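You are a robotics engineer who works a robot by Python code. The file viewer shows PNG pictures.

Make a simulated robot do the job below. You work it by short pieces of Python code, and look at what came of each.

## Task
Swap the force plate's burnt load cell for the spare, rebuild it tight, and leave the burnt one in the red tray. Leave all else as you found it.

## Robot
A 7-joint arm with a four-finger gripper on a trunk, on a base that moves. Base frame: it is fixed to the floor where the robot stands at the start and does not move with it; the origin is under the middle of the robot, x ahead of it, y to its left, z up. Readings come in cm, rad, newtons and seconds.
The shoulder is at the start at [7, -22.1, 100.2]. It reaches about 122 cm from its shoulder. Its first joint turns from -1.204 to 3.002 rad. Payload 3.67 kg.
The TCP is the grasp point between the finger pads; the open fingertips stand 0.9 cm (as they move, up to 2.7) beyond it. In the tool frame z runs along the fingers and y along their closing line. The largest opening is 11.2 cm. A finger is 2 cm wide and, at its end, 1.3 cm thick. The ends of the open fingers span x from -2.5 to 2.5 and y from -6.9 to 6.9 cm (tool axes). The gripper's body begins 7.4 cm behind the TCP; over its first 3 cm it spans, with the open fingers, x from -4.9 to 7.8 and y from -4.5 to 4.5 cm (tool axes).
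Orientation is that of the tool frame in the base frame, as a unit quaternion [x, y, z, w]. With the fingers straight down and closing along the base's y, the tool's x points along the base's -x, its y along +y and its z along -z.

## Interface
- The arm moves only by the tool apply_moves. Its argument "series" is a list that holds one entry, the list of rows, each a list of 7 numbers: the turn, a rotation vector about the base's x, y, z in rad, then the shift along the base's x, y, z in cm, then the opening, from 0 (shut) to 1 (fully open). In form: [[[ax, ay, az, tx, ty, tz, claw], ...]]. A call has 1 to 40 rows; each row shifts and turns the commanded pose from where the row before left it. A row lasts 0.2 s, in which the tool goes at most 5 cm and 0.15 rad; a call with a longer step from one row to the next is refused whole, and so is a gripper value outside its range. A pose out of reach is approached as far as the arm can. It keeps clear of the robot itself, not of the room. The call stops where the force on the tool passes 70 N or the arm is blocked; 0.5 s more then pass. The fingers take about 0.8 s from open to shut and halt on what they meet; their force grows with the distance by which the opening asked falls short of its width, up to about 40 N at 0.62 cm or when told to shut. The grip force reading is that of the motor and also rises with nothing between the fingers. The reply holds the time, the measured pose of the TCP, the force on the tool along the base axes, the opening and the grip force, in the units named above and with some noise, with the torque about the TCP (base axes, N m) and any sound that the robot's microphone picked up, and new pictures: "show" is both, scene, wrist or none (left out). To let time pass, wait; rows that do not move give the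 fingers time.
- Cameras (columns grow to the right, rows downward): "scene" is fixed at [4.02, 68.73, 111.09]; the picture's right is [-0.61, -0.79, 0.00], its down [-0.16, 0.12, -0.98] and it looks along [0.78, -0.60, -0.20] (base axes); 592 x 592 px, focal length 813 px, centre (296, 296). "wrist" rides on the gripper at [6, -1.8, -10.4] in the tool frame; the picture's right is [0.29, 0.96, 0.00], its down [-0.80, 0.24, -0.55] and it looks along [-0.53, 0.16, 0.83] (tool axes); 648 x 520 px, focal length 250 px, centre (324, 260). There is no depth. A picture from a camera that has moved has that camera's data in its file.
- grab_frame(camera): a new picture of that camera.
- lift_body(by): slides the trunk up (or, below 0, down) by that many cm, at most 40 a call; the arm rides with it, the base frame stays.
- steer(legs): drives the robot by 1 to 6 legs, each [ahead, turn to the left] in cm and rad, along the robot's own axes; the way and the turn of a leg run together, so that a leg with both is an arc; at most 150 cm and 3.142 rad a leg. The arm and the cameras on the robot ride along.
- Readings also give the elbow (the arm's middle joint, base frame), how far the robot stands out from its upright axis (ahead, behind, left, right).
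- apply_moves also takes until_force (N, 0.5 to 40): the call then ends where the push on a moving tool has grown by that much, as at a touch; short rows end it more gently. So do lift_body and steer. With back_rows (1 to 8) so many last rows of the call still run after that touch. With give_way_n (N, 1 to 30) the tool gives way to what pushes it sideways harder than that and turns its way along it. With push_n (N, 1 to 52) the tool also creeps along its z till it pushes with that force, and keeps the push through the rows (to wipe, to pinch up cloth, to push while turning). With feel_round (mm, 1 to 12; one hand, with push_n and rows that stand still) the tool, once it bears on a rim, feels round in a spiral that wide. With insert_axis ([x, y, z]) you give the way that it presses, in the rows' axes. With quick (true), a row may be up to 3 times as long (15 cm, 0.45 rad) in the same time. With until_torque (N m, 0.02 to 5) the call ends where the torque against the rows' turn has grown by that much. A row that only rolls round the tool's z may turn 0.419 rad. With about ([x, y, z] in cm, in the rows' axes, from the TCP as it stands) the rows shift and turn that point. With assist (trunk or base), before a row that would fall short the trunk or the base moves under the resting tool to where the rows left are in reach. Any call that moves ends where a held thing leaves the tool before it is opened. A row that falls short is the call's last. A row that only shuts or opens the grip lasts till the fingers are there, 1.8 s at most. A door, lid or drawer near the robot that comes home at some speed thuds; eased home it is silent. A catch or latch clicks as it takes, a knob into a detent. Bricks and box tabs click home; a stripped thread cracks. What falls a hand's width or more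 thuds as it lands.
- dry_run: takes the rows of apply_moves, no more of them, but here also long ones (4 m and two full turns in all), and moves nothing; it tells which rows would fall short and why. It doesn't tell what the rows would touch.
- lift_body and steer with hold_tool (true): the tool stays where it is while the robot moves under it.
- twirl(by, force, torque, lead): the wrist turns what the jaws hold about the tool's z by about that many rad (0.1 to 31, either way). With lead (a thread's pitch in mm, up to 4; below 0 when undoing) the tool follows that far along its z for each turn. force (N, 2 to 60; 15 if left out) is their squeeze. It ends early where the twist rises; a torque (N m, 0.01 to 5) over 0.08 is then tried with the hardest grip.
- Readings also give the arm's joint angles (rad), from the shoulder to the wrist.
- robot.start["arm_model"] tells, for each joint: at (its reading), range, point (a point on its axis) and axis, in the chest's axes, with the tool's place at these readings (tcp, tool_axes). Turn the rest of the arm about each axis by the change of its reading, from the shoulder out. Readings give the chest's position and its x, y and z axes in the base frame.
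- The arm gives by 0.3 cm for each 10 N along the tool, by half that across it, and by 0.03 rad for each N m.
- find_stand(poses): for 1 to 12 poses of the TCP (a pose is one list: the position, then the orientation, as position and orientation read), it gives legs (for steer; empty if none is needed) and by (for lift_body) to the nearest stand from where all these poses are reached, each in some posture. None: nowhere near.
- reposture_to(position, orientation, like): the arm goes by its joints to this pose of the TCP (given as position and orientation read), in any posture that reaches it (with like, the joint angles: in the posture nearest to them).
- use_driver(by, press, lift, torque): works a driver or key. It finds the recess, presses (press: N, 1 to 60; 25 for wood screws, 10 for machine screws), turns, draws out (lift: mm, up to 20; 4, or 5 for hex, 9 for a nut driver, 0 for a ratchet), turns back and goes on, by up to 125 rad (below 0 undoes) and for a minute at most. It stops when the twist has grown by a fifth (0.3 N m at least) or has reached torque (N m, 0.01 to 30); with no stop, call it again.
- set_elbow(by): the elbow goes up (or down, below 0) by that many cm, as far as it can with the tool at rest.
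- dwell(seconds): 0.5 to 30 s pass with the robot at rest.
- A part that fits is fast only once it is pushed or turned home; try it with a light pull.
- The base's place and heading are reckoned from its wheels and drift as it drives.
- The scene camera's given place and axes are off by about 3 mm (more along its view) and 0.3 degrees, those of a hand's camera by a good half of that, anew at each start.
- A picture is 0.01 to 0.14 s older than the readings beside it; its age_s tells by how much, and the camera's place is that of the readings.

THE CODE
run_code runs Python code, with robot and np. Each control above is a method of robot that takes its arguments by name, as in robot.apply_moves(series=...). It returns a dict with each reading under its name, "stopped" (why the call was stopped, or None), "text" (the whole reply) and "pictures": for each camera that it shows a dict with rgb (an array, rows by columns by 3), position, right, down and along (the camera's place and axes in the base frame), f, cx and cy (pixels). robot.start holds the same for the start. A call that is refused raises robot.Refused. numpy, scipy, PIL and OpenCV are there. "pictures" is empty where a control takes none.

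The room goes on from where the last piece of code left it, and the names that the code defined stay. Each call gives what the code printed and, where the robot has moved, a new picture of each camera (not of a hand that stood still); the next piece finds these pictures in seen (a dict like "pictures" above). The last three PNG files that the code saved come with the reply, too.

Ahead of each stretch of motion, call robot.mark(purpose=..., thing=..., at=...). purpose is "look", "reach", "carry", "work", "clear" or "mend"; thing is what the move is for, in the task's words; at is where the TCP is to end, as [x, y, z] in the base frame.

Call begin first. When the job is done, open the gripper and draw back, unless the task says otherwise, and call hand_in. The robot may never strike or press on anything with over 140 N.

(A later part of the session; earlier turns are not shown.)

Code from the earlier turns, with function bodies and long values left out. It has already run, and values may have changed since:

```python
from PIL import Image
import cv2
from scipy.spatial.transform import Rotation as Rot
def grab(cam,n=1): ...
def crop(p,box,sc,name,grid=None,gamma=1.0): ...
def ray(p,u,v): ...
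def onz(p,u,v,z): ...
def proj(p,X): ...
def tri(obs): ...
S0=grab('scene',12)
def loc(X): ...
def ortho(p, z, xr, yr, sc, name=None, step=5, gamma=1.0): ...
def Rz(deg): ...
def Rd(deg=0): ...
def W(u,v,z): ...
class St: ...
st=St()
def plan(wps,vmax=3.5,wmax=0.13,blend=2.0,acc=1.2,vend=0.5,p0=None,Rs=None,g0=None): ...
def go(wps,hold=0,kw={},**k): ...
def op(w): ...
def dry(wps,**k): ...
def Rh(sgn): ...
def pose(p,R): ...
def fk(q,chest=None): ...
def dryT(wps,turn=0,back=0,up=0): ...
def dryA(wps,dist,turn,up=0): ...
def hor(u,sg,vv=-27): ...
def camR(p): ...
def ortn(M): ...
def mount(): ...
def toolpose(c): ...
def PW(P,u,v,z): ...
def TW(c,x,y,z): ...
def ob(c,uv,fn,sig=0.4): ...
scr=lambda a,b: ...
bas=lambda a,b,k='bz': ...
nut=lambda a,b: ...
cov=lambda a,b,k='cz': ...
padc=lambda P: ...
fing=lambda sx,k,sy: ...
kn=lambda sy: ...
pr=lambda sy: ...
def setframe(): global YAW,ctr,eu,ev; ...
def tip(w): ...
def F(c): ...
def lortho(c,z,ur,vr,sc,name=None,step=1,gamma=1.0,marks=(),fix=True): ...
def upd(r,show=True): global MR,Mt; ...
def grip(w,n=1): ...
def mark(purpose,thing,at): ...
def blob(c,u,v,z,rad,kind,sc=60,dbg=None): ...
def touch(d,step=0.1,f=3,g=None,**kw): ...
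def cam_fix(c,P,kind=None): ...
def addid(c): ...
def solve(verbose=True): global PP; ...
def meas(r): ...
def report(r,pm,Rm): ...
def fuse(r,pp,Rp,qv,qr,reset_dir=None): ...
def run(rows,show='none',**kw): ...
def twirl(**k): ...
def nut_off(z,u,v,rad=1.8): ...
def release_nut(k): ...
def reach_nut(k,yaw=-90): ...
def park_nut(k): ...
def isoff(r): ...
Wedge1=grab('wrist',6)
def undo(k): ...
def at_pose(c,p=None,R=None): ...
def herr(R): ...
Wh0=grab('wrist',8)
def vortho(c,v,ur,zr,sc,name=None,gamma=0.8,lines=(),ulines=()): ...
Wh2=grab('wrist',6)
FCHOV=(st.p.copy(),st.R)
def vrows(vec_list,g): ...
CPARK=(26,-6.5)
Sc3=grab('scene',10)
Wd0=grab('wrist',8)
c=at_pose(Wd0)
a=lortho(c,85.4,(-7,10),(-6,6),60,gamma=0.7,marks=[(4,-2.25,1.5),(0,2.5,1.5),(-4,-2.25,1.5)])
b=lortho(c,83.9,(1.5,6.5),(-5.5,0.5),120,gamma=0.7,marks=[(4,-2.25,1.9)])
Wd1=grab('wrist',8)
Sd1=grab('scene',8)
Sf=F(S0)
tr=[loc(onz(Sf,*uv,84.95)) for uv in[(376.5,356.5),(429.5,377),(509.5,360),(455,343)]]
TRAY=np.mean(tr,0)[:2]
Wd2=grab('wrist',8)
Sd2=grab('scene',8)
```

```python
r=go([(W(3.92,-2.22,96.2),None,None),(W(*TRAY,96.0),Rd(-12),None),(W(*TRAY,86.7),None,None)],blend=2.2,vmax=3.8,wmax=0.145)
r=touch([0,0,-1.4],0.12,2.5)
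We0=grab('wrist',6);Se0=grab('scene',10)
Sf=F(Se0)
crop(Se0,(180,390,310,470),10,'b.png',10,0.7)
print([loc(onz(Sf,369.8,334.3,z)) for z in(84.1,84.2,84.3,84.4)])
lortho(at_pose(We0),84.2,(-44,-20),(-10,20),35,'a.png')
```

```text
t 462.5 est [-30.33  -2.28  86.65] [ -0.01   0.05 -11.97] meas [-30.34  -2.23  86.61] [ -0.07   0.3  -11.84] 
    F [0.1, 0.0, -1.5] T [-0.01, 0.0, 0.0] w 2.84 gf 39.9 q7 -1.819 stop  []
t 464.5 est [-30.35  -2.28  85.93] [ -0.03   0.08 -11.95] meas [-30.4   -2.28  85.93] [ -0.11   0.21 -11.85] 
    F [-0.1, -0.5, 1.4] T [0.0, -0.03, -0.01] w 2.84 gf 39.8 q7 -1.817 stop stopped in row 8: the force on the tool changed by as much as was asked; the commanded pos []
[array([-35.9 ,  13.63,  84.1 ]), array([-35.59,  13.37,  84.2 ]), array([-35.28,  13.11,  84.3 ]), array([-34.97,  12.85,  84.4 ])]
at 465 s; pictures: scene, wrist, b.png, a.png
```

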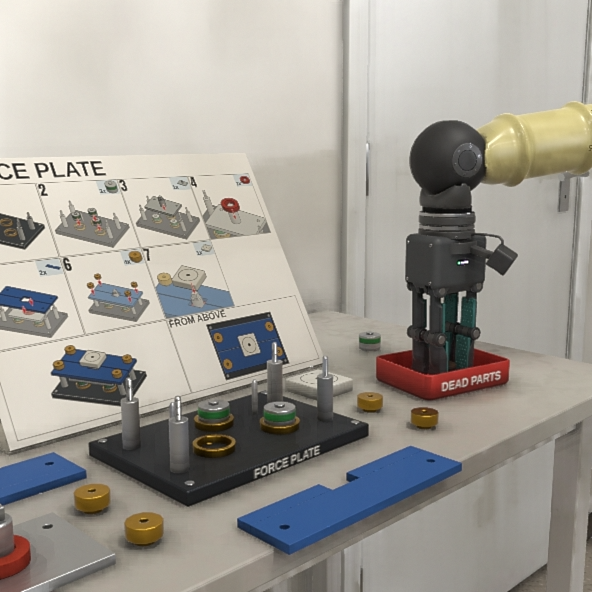

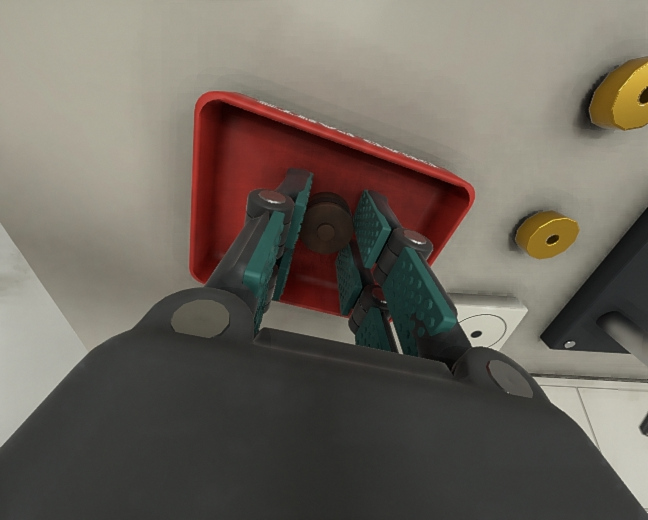

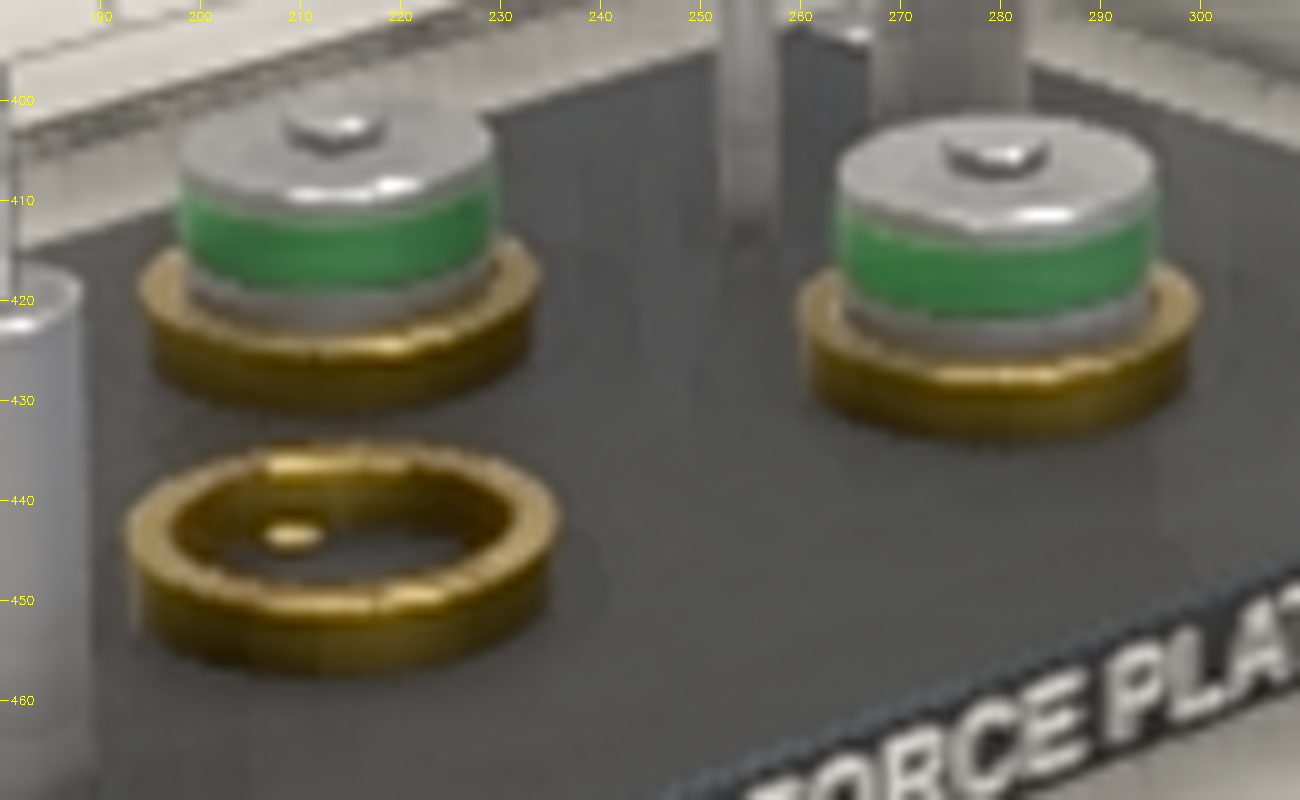

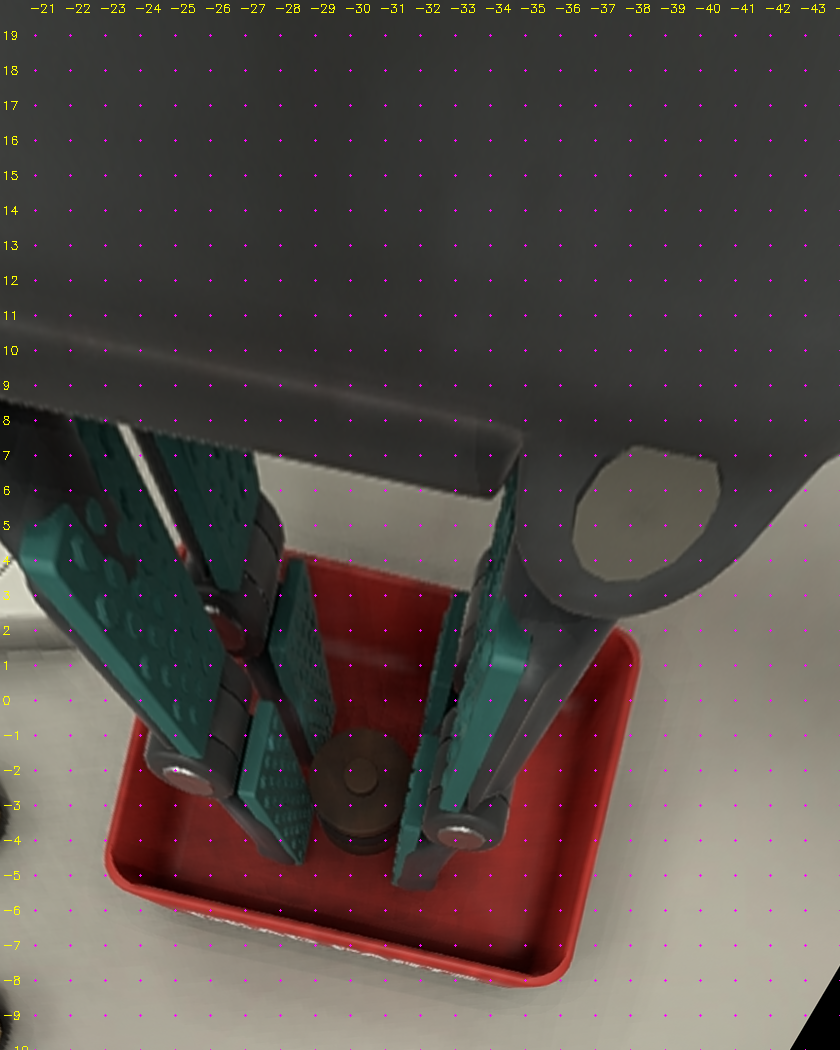

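```python
mark('clear','burnt load cell',st.p+[0,0,4])
grip(4.0)
mark('reach','spare load cell',W(-35.5,13.3,85.7))
r=go([(W(*TRAY,90.5),None,None),(W(-35.5,13.3,91),None,op(4.4)),(W(-35.5,13.3,88.3),None,None)],blend=2.0,vend=0.4)
Wf0=grab('wrist',8)
c=at_pose(Wf0)
lortho(c,84.2,(-39.5,-31.5),(9.3,17.3),100,'a.png',marks=[(-35.5,13.3,1.5)]);
```

```text
t 465.3 est [-30.37  -2.28  85.93] [ -0.03   0.1  -11.94] meas [-30.42  -2.28  85.93] [ -0.03   0.28 -11.85] 
    F [0.8, 0.1, 0.3] T [0.03, 0.03, 0.0] w 4.05 gf 0.1 q7 -1.817 stop  ['mean force: [0.28, 0.18, 0.25]']
t 467.7 est [-35.47  13.33  88.34] [ -0.01   0.13 -11.93] meas [-35.41  13.42  88.42] [  0.12   0.27 -11.83] 
    F [-0.8, 0.3, 0.3] T [0.0, 0.01, 0.0] w 4.42 gf 0.1 q7 -2.152 stop  []
at 468 s; pictures: scene, wrist, a.png
```

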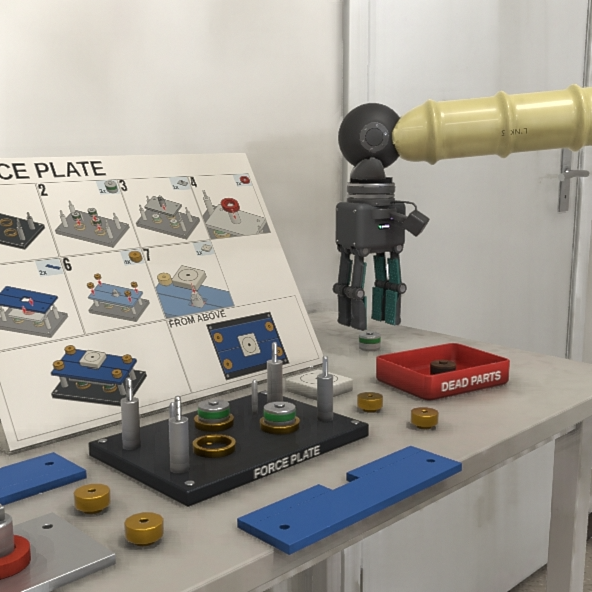

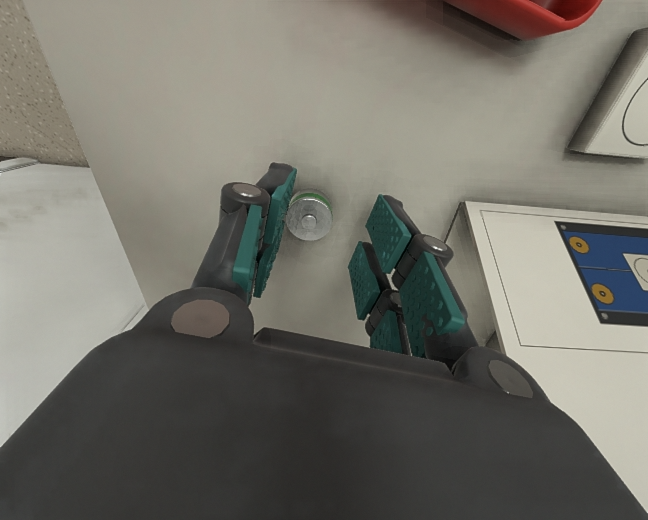

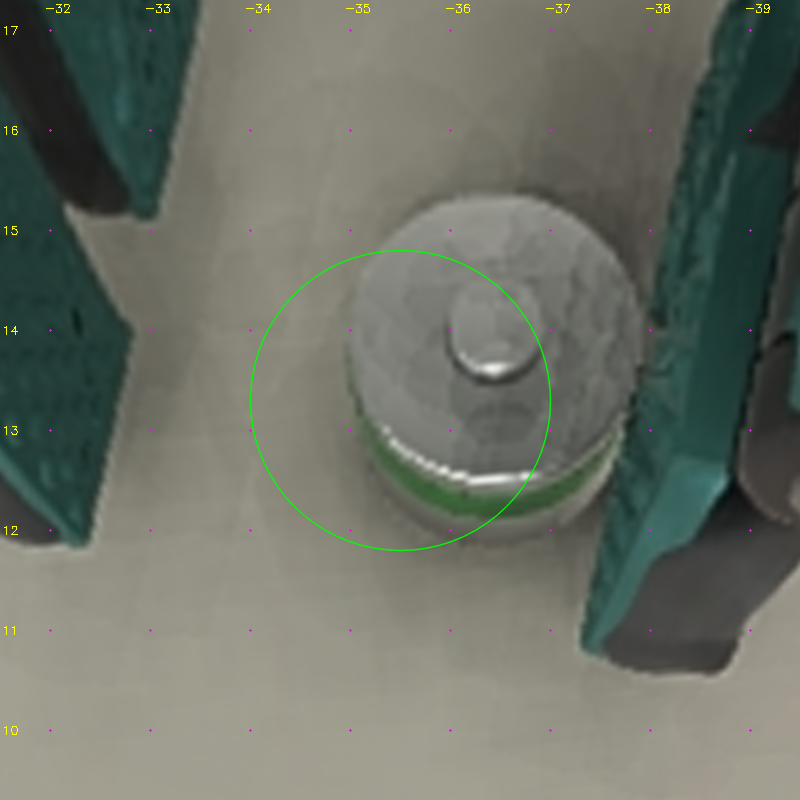

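```python
go([(W(-36.46,13.92,87.2),Rd(-12),None),(W(-36.46,13.92,85.73),None,op(4.0))],vmax=1.5,vend=0.3,blend=0.7)
grip(0,2)
Wf1=grab('wrist',8)
def tool_ortho(c,zt,xr,yr,sc,gamma=0.8):
    """rectify onto the plane z=zt of the tool frame; up = -x (away from the camera), left = +y"""
    q=at_pose(c,np.zeros(3),Rot.identity()); q=F(q)
    xs=np.arange(xr[0],xr[1],1/sc)+0.5/sc; ys=np.arange(yr[1],yr[0],-1/sc)-0.5/sc
    X,Y=np.meshgrid(xs,ys,indexing='ij'); uv=proj(q,np.stack([X,Y,np.full_like(X,zt)],-1))
    a=cv2.remap(c['rgb'].astype(np.float32),(uv[...,0]-.5).astype(np.float32),(uv[...,1]-.5).astype(np.float32),cv2.INTER_CUBIC)
    return (255*(np.clip(a,0,255)/255)**gamma).astype(np.uint8).copy()
def circ(a,xr,yr,sc,x,y,rad):
    cv2.circle(a,(int((yr[1]-y)*sc*16),int((x-xr[0])*sc*16)),int(rad*sc*16),(0,255,0),1,cv2.LINE_AA,4); return a
ims=[circ(tool_ortho(c,1.53,(-2.5,2.5),(-2.5,2.5),120,0.6),(-2.5,2.5),(-2.5,2.5),120,0,0,1.5) for c in(Wd1,Wf1)]
Image.fromarray(np.hstack(ims)).save('a.png')
if 2.6<st.last['gripper_width']<3.1:
    mark('carry','spare load cell',W(4,-2.19,86.93))
    r=go([(W(-36.46,13.5,89),None,None),(W(-31,6,96),Rd(-25),None),(W(4,-2.19,96.3),Rd(-90),None),(W(4,-2.19,88.75),None,None)],blend=2.5,vmax=3.8,wmax=0.145,vend=0.4)
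    Wf2=grab('wrist',8);Sf2=grab('scene',8)
    ims=[lortho(at_pose(c,*pr_),83.9,(1,7),(-5.2,0.8),100,gamma=0.7,marks=[(4,-2.19,1.9)]) for c,pr_ in((Wd2,(W(3.92,-2.22,88.76),Rd(-90))),(Wf2,(st.p,st.R)))]
    Image.fromarray(np.hstack(ims)).save('b.png')
```

```text
t 468.9 est [-36.43  13.91  85.71] [ -0.03  -0.02 -11.99] meas [-36.32  13.86  85.65] [ -0.25  -0.16 -11.93] 
    F [-0.4, 0.1, 0.3] T [0.01, 0.04, 0.01] w 4.05 gf 0.0 q7 -2.162 stop  []
t 470.0 est [-36.42  13.9   85.72] [ -0.04  -0.03 -12.03] meas [-36.4   13.9   85.77] [ -0.15  -0.11 -12.3 ] 
    F [0.2, -0.1, 1.9] T [-0.04, -0.01, 0.0] w 2.84 gf 39.7 q7 -2.157 stop  ['mean force: [-0.09, -0.06, 0.54]']
t 474.2 est [ 4.   -2.23 88.69] [ -0.04  -0.02 -90.03] meas [ 4.   -2.26 88.63] [ -0.23  -0.11 -90.17] 
    F [0.3, -0.2, -1.1] T [-0.02, 0.01, 0.02] w 2.84 gf 39.9 q7 -0.29 stop  []
at 474 s; pictures: scene, wrist, a.png, b.png
```

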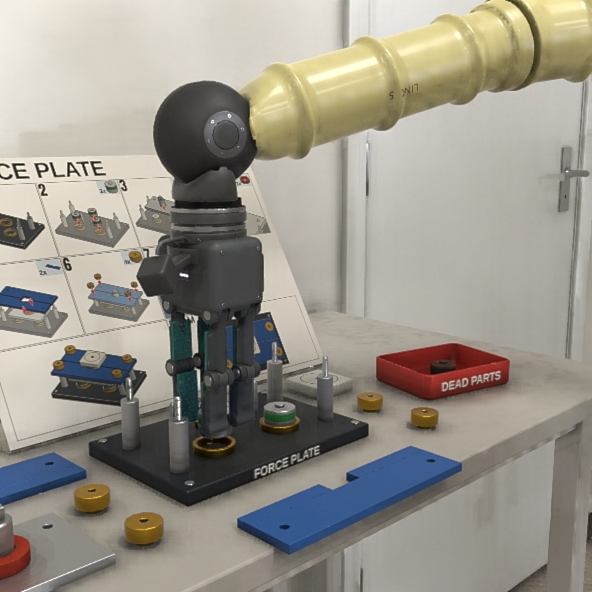

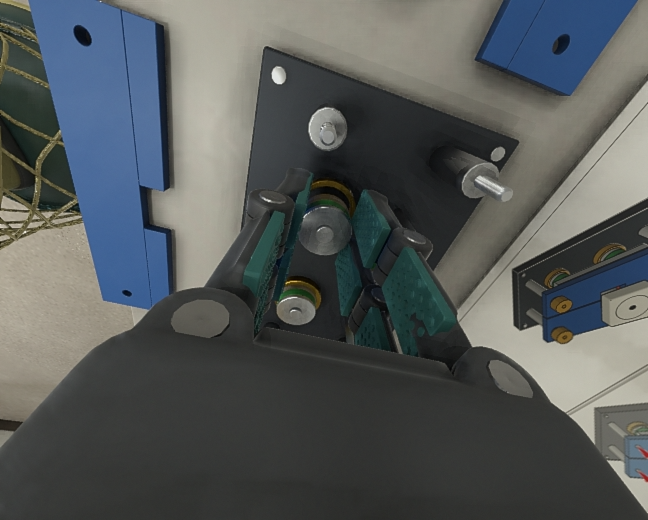

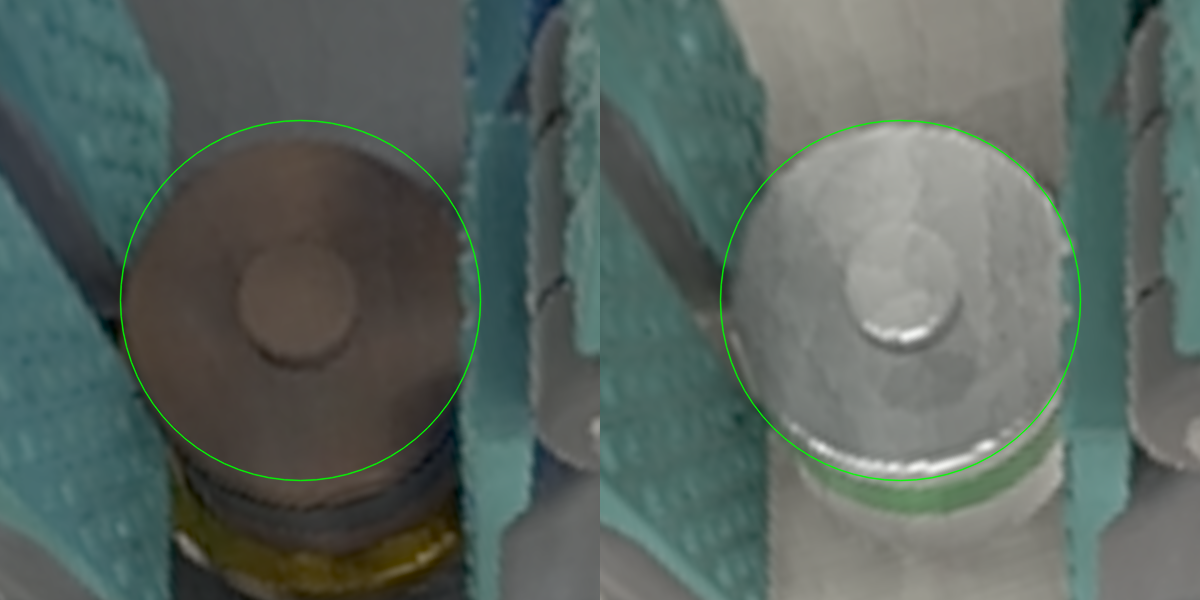

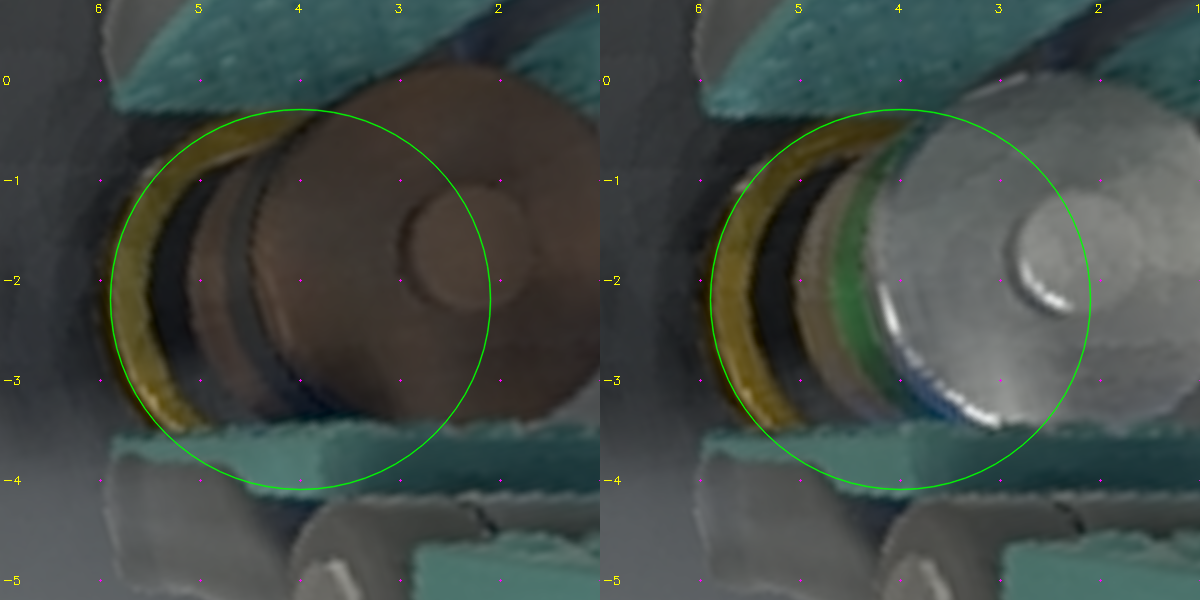

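```python
go([(W(4.08,-2.2,87.95),Rd(-90),None)],vmax=0.6,acc=0.5,vend=0.2)
r=touch([0,0,-1.5],0.1,4)
Wf3=grab('wrist',8);Sf3=grab('scene',8)
crop(Sf3,(150,370,310,480),8,'b.png',20,0.8)
```

```text
t 475.0 est [ 4.09 -2.21 87.96] [ -0.05  -0.   -90.03] meas [ 4.11 -2.24 87.99] [ -0.29  -0.01 -90.16] 
    F [0.1, 0.0, -1.0] T [-0.01, 0.02, 0.01] w 2.84 gf 40.1 q7 -0.288 stop  []
t 477.9 est [ 4.08 -2.22 87.16] [ -0.08  -0.02 -90.05] meas [ 4.04 -2.23 87.16] [ -0.27  -0.13 -90.18] 
    F [-0.2, 0.6, 1.1] T [-0.02, 0.03, 0.0] w 2.84 gf 39.6 q7 -0.284 stop stopped in row 12: the force on the tool changed by as much as was asked; the commanded po []
at 478 s; pictures: scene, wrist, b.png
```

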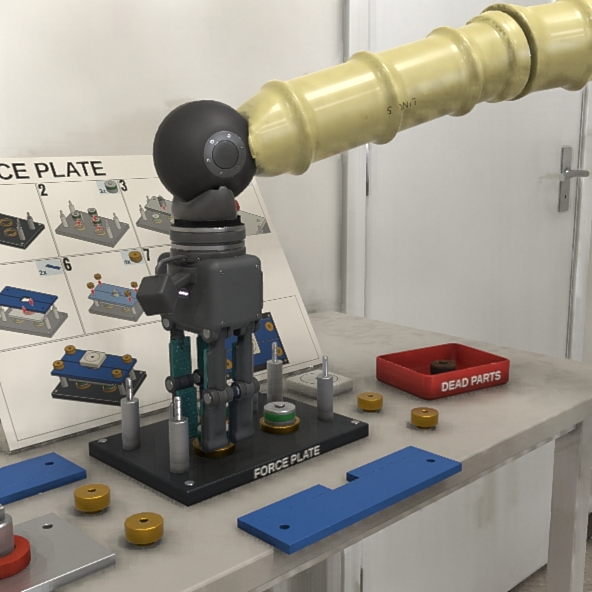

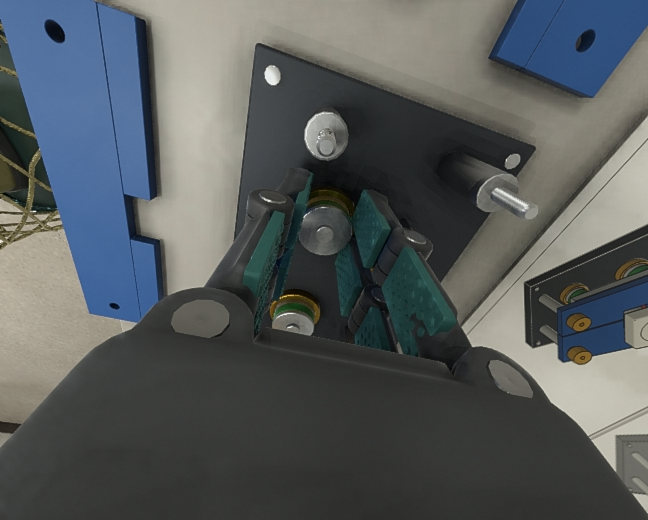

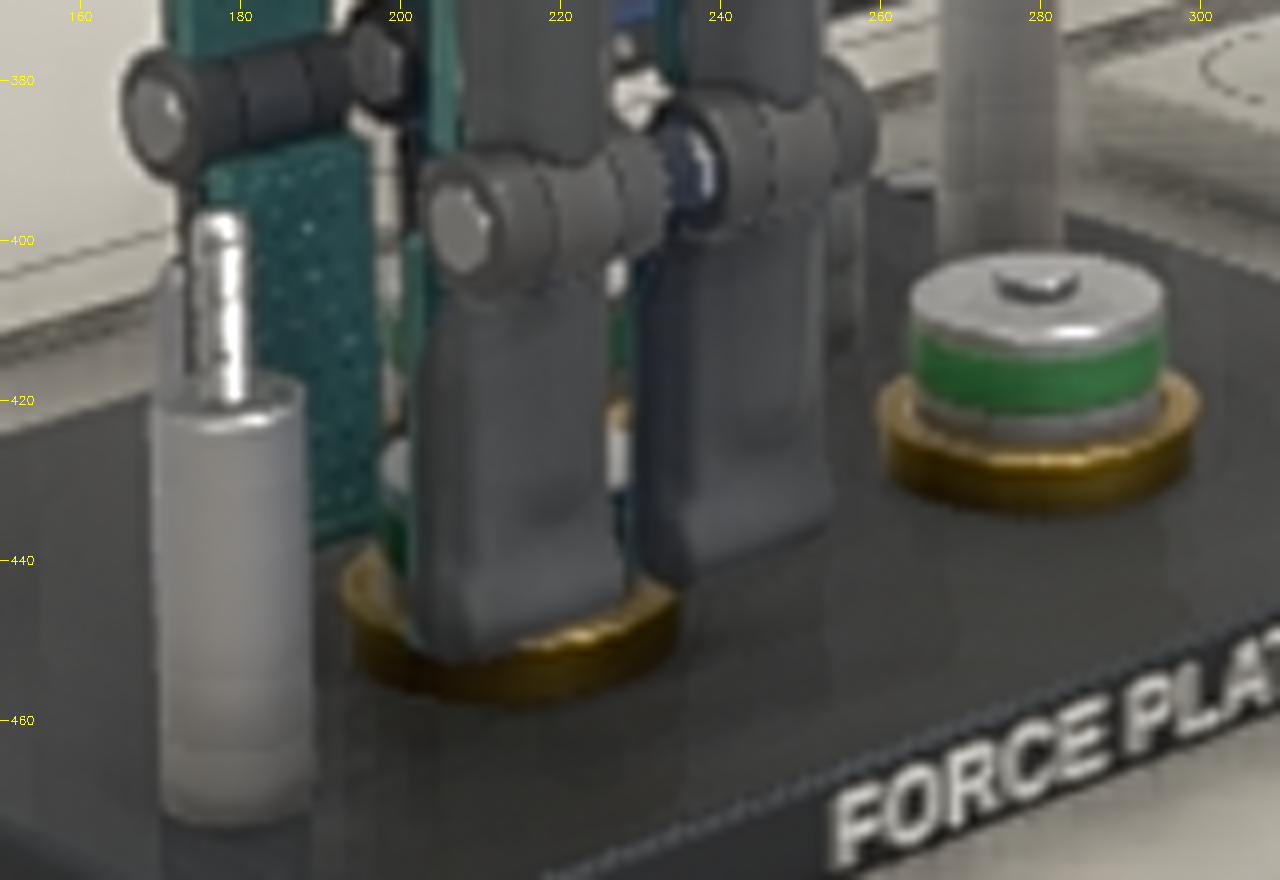

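```python
def shift(A,B,box,up=True):
    x0,y0,x1,y1=box
    a=A['rgb'][y0:y1,x0:x1].mean(2).astype(np.float32);b=B['rgb'][y0:y1,x0:x1].mean(2).astype(np.float32)
    M=np.eye(2,3,dtype=np.float32); s0=cv2.phaseCorrelate(a.astype(float),b.astype(float))[0]; M[:,2]=s0
    try: cc,M=cv2.findTransformECC(a,b,M,cv2.MOTION_TRANSLATION,(3,100,1e-5),None,3)
    except Exception as e: return np.array(s0),0
    return M[:,2].astype(float),round(cc,3)
print('hand, seated burnt -> spare',shift(Sd1,Sf3,(165,240,255,400)))
Image.fromarray(np.hstack([crop(c,(185,405,245,465),12,None,10,0.7) for c in(Sd1,Sf3)])).save('a.png')
Image.fromarray(np.hstack([crop(c,(290,175,365,260),9,None,10,0.6) for c in(Wd1,Wf3)])).save('b.png')
```

```text
hand, seated burnt -> spare (array([-2.17, -2.02]), 0.967)
at 478 s; pictures: a.png, b.png
```

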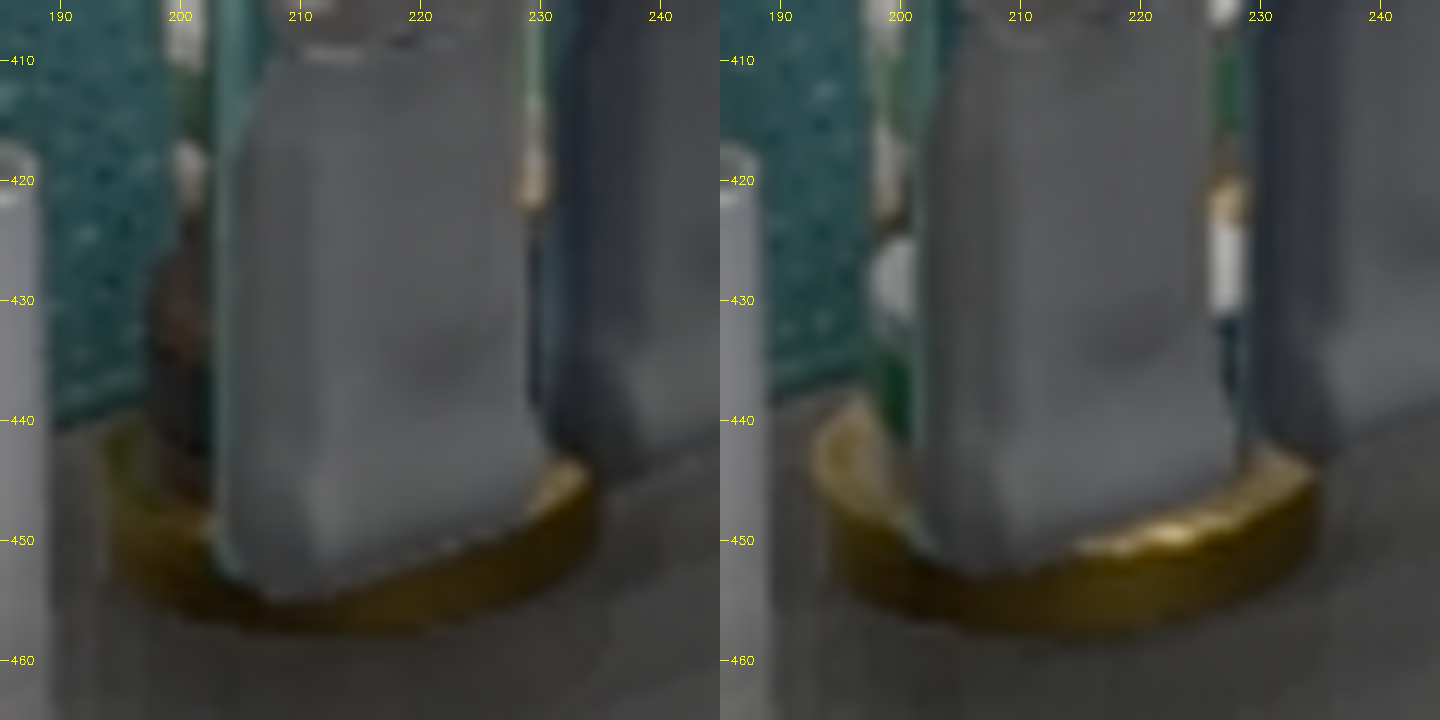

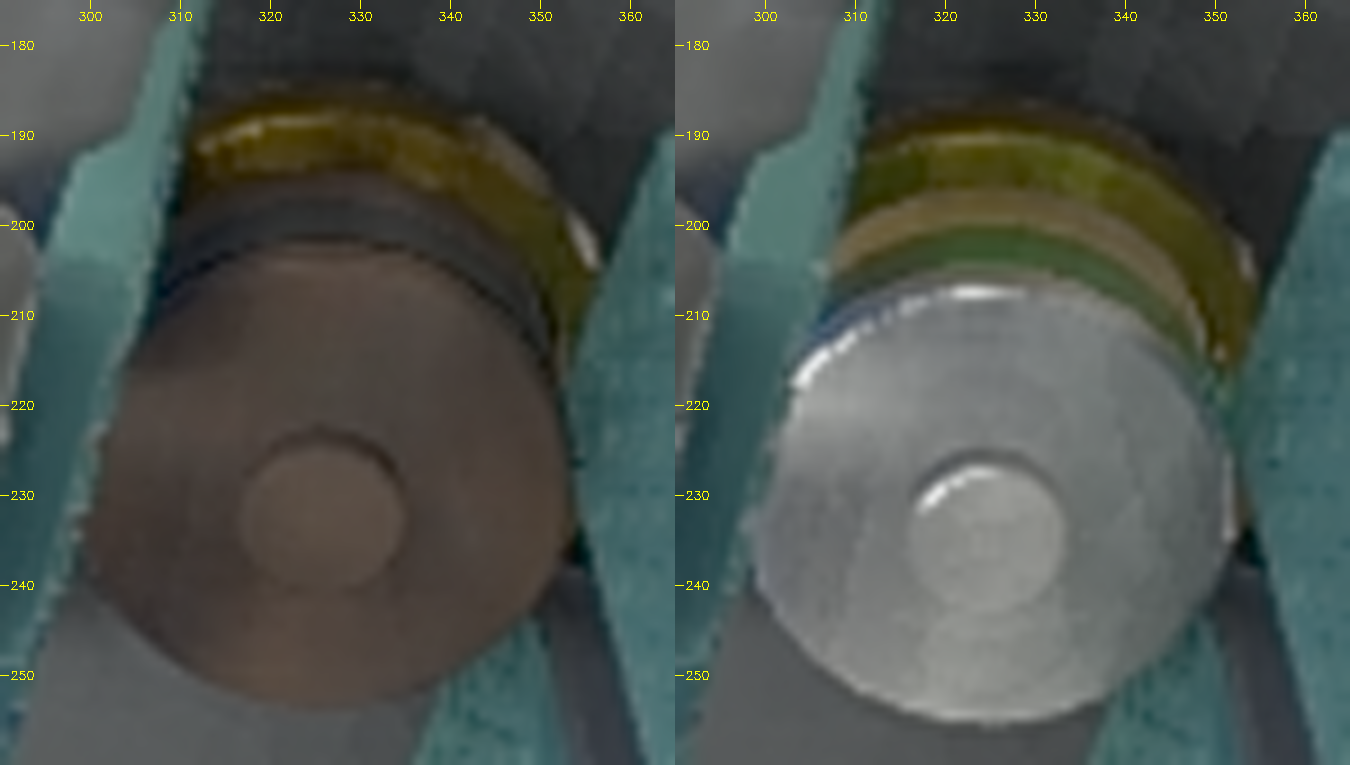

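```python
mark('work','press the spare load cell home',st.p+[0,0,-0.2])
r=touch([0,0,-0.8],0.08,12)
Wf4=grab('wrist',8);Sf4=grab('scene',8)
print('hand, seated burnt -> spare',shift(Sd1,Sf4,(165,240,255,400)))
Image.fromarray(np.hstack([crop(c,(185,405,245,465),12,None,10,0.7) for c in(Sd1,Sf4)])).save('a.png')
```

```text
t 480.3 est [ 4.1  -2.21 87.14] [ -0.11  -0.03 -90.07] meas [ 4.17 -2.18 87.14] [ -0.29  -0.09 -90.18] 
    F [0.4, -0.3, 1.7] T [-0.05, 0.01, -0.01] w 2.84 gf 39.7 q7 -0.286 stop stopped in row 9: the force on the tool changed by as much as was asked; the commanded pos []
hand, seated burnt -> spare (array([-3.26, -1.96]), 0.955)
at 480 s; pictures: scene, wrist, a.png
```

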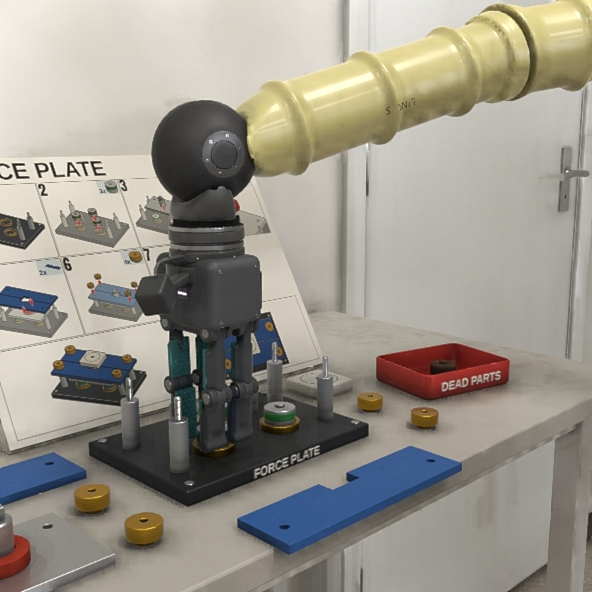

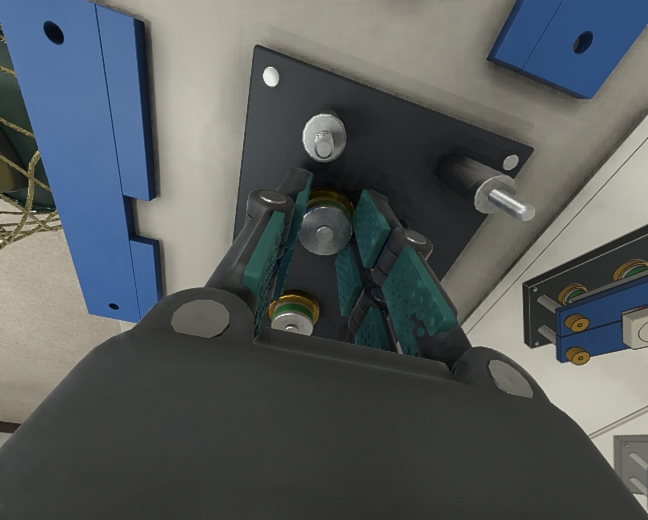

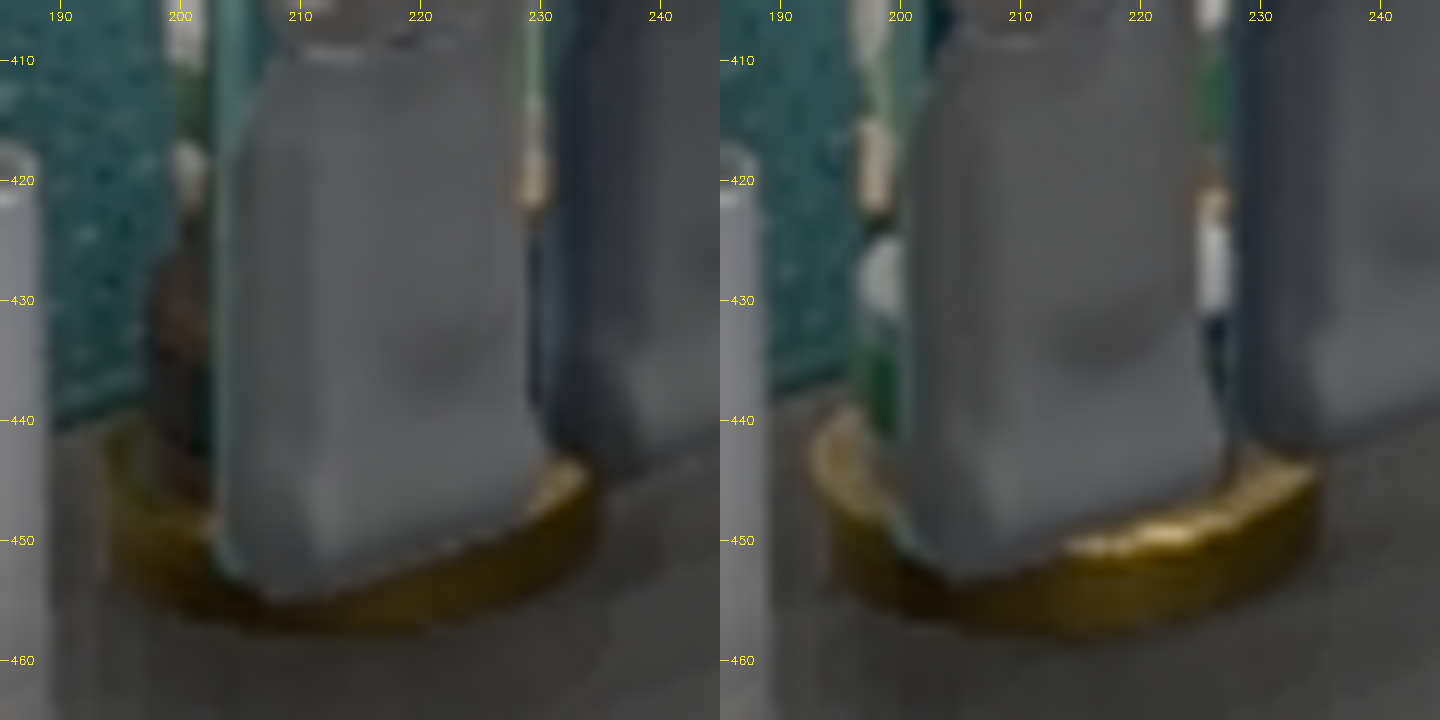

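```python
Image.fromarray(np.hstack([crop(c,(295,175,360,260),7,None,10,0.55) for c in(Wd2,We0,Wf2)]+[crop(Wf4,(295,175,360,260),7,None,10,0.55)])).save('a.png')
Image.fromarray(np.hstack([crop(Se0,(352,325,388,357),20,None,5,0.8),crop(Se0,(190,430,240,462),20,None,5,0.55)])).save('b.png')
c=at_pose(Wh0,W(-0.07,-10.48,88.17),Rh(1))
Image.fromarray(np.vstack([vortho(c,-2.2,(1,7),(82.5,86.5),150,gamma=0.5,lines=(83.2,84,85)),vortho(at_pose(Wh2,*FCHOV),-2.2,(1,7),(82.5,86.5),150,gamma=0.5,lines=(83.2,84,85))])).save('c.png')
```

```text
at 480 s; pictures: a.png, b.png, c.png
```

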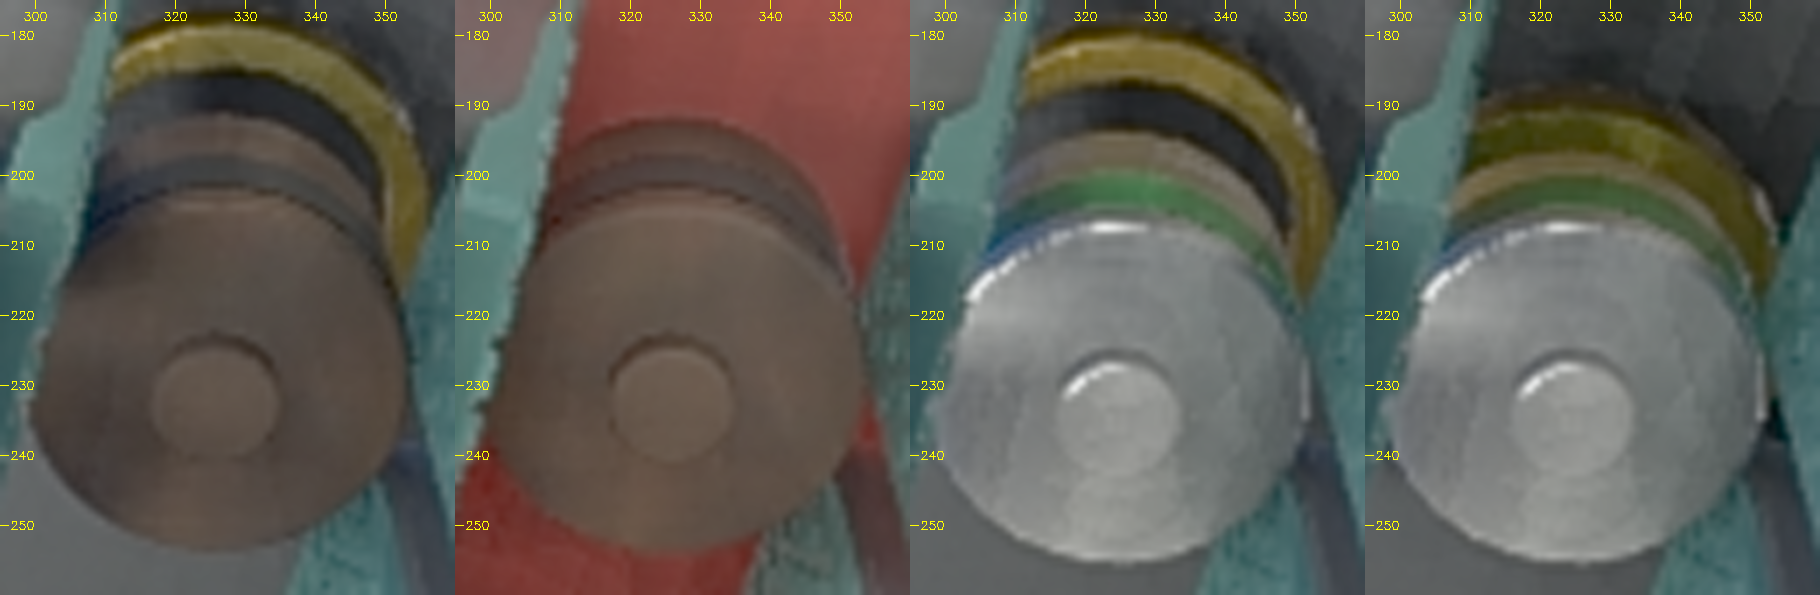

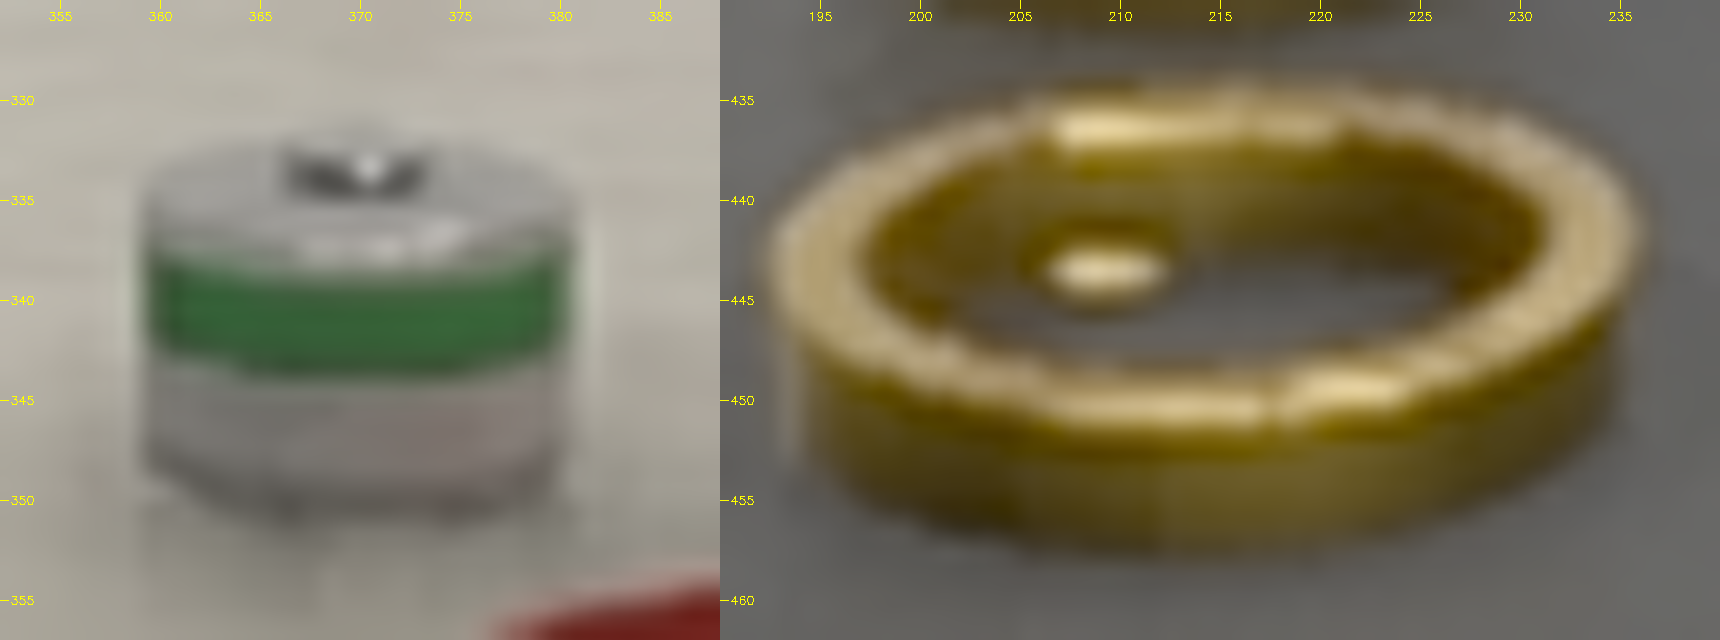

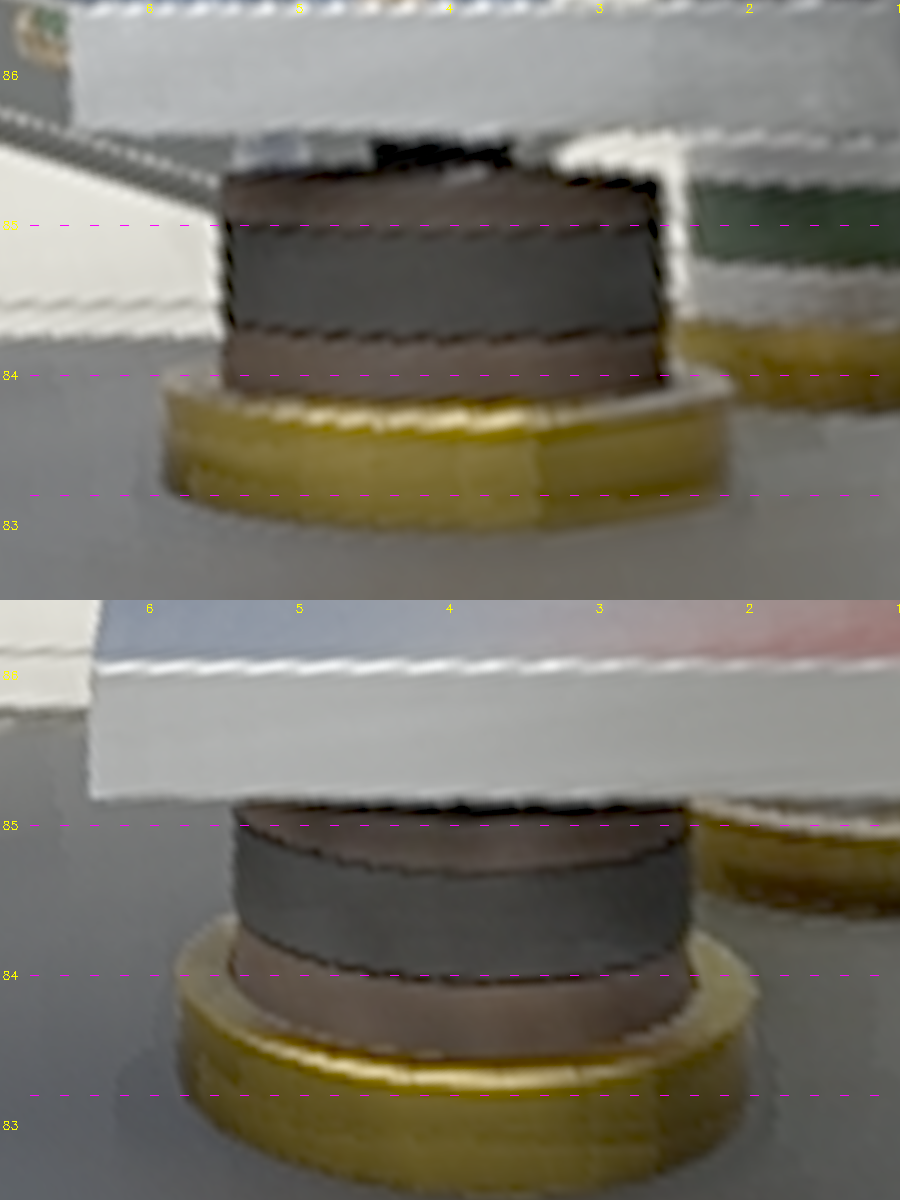

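```python
mark('clear','spare load cell',st.p)
grip(3.9,2)
Wf5=grab('wrist',8);Sf5=grab('scene',10)
Image.fromarray(np.hstack([crop(c,(185,405,245,465),9,None,10,0.7) for c in(Sc3,Sf4,Sf5)])).save('a.png')
Image.fromarray(np.hstack([crop(c,(290,175,365,260),9,None,10,0.6) for c in(Wf4,Wf5)])).save('b.png')
```

```text
t 481.0 est [ 4.1  -2.21 87.08] [ -0.06  -0.03 -90.09] meas [ 4.1  -2.19 86.99] [  0.31   0.01 -90.25] 
    F [-0.1, -1.0, -0.8] T [0.03, -0.02, 0.01] w 3.91 gf 0.0 q7 -0.281 stop  ['mean force: [0.12, 0.29, 0.16]']
at 481 s; pictures: scene, wrist, a.png, b.png
```

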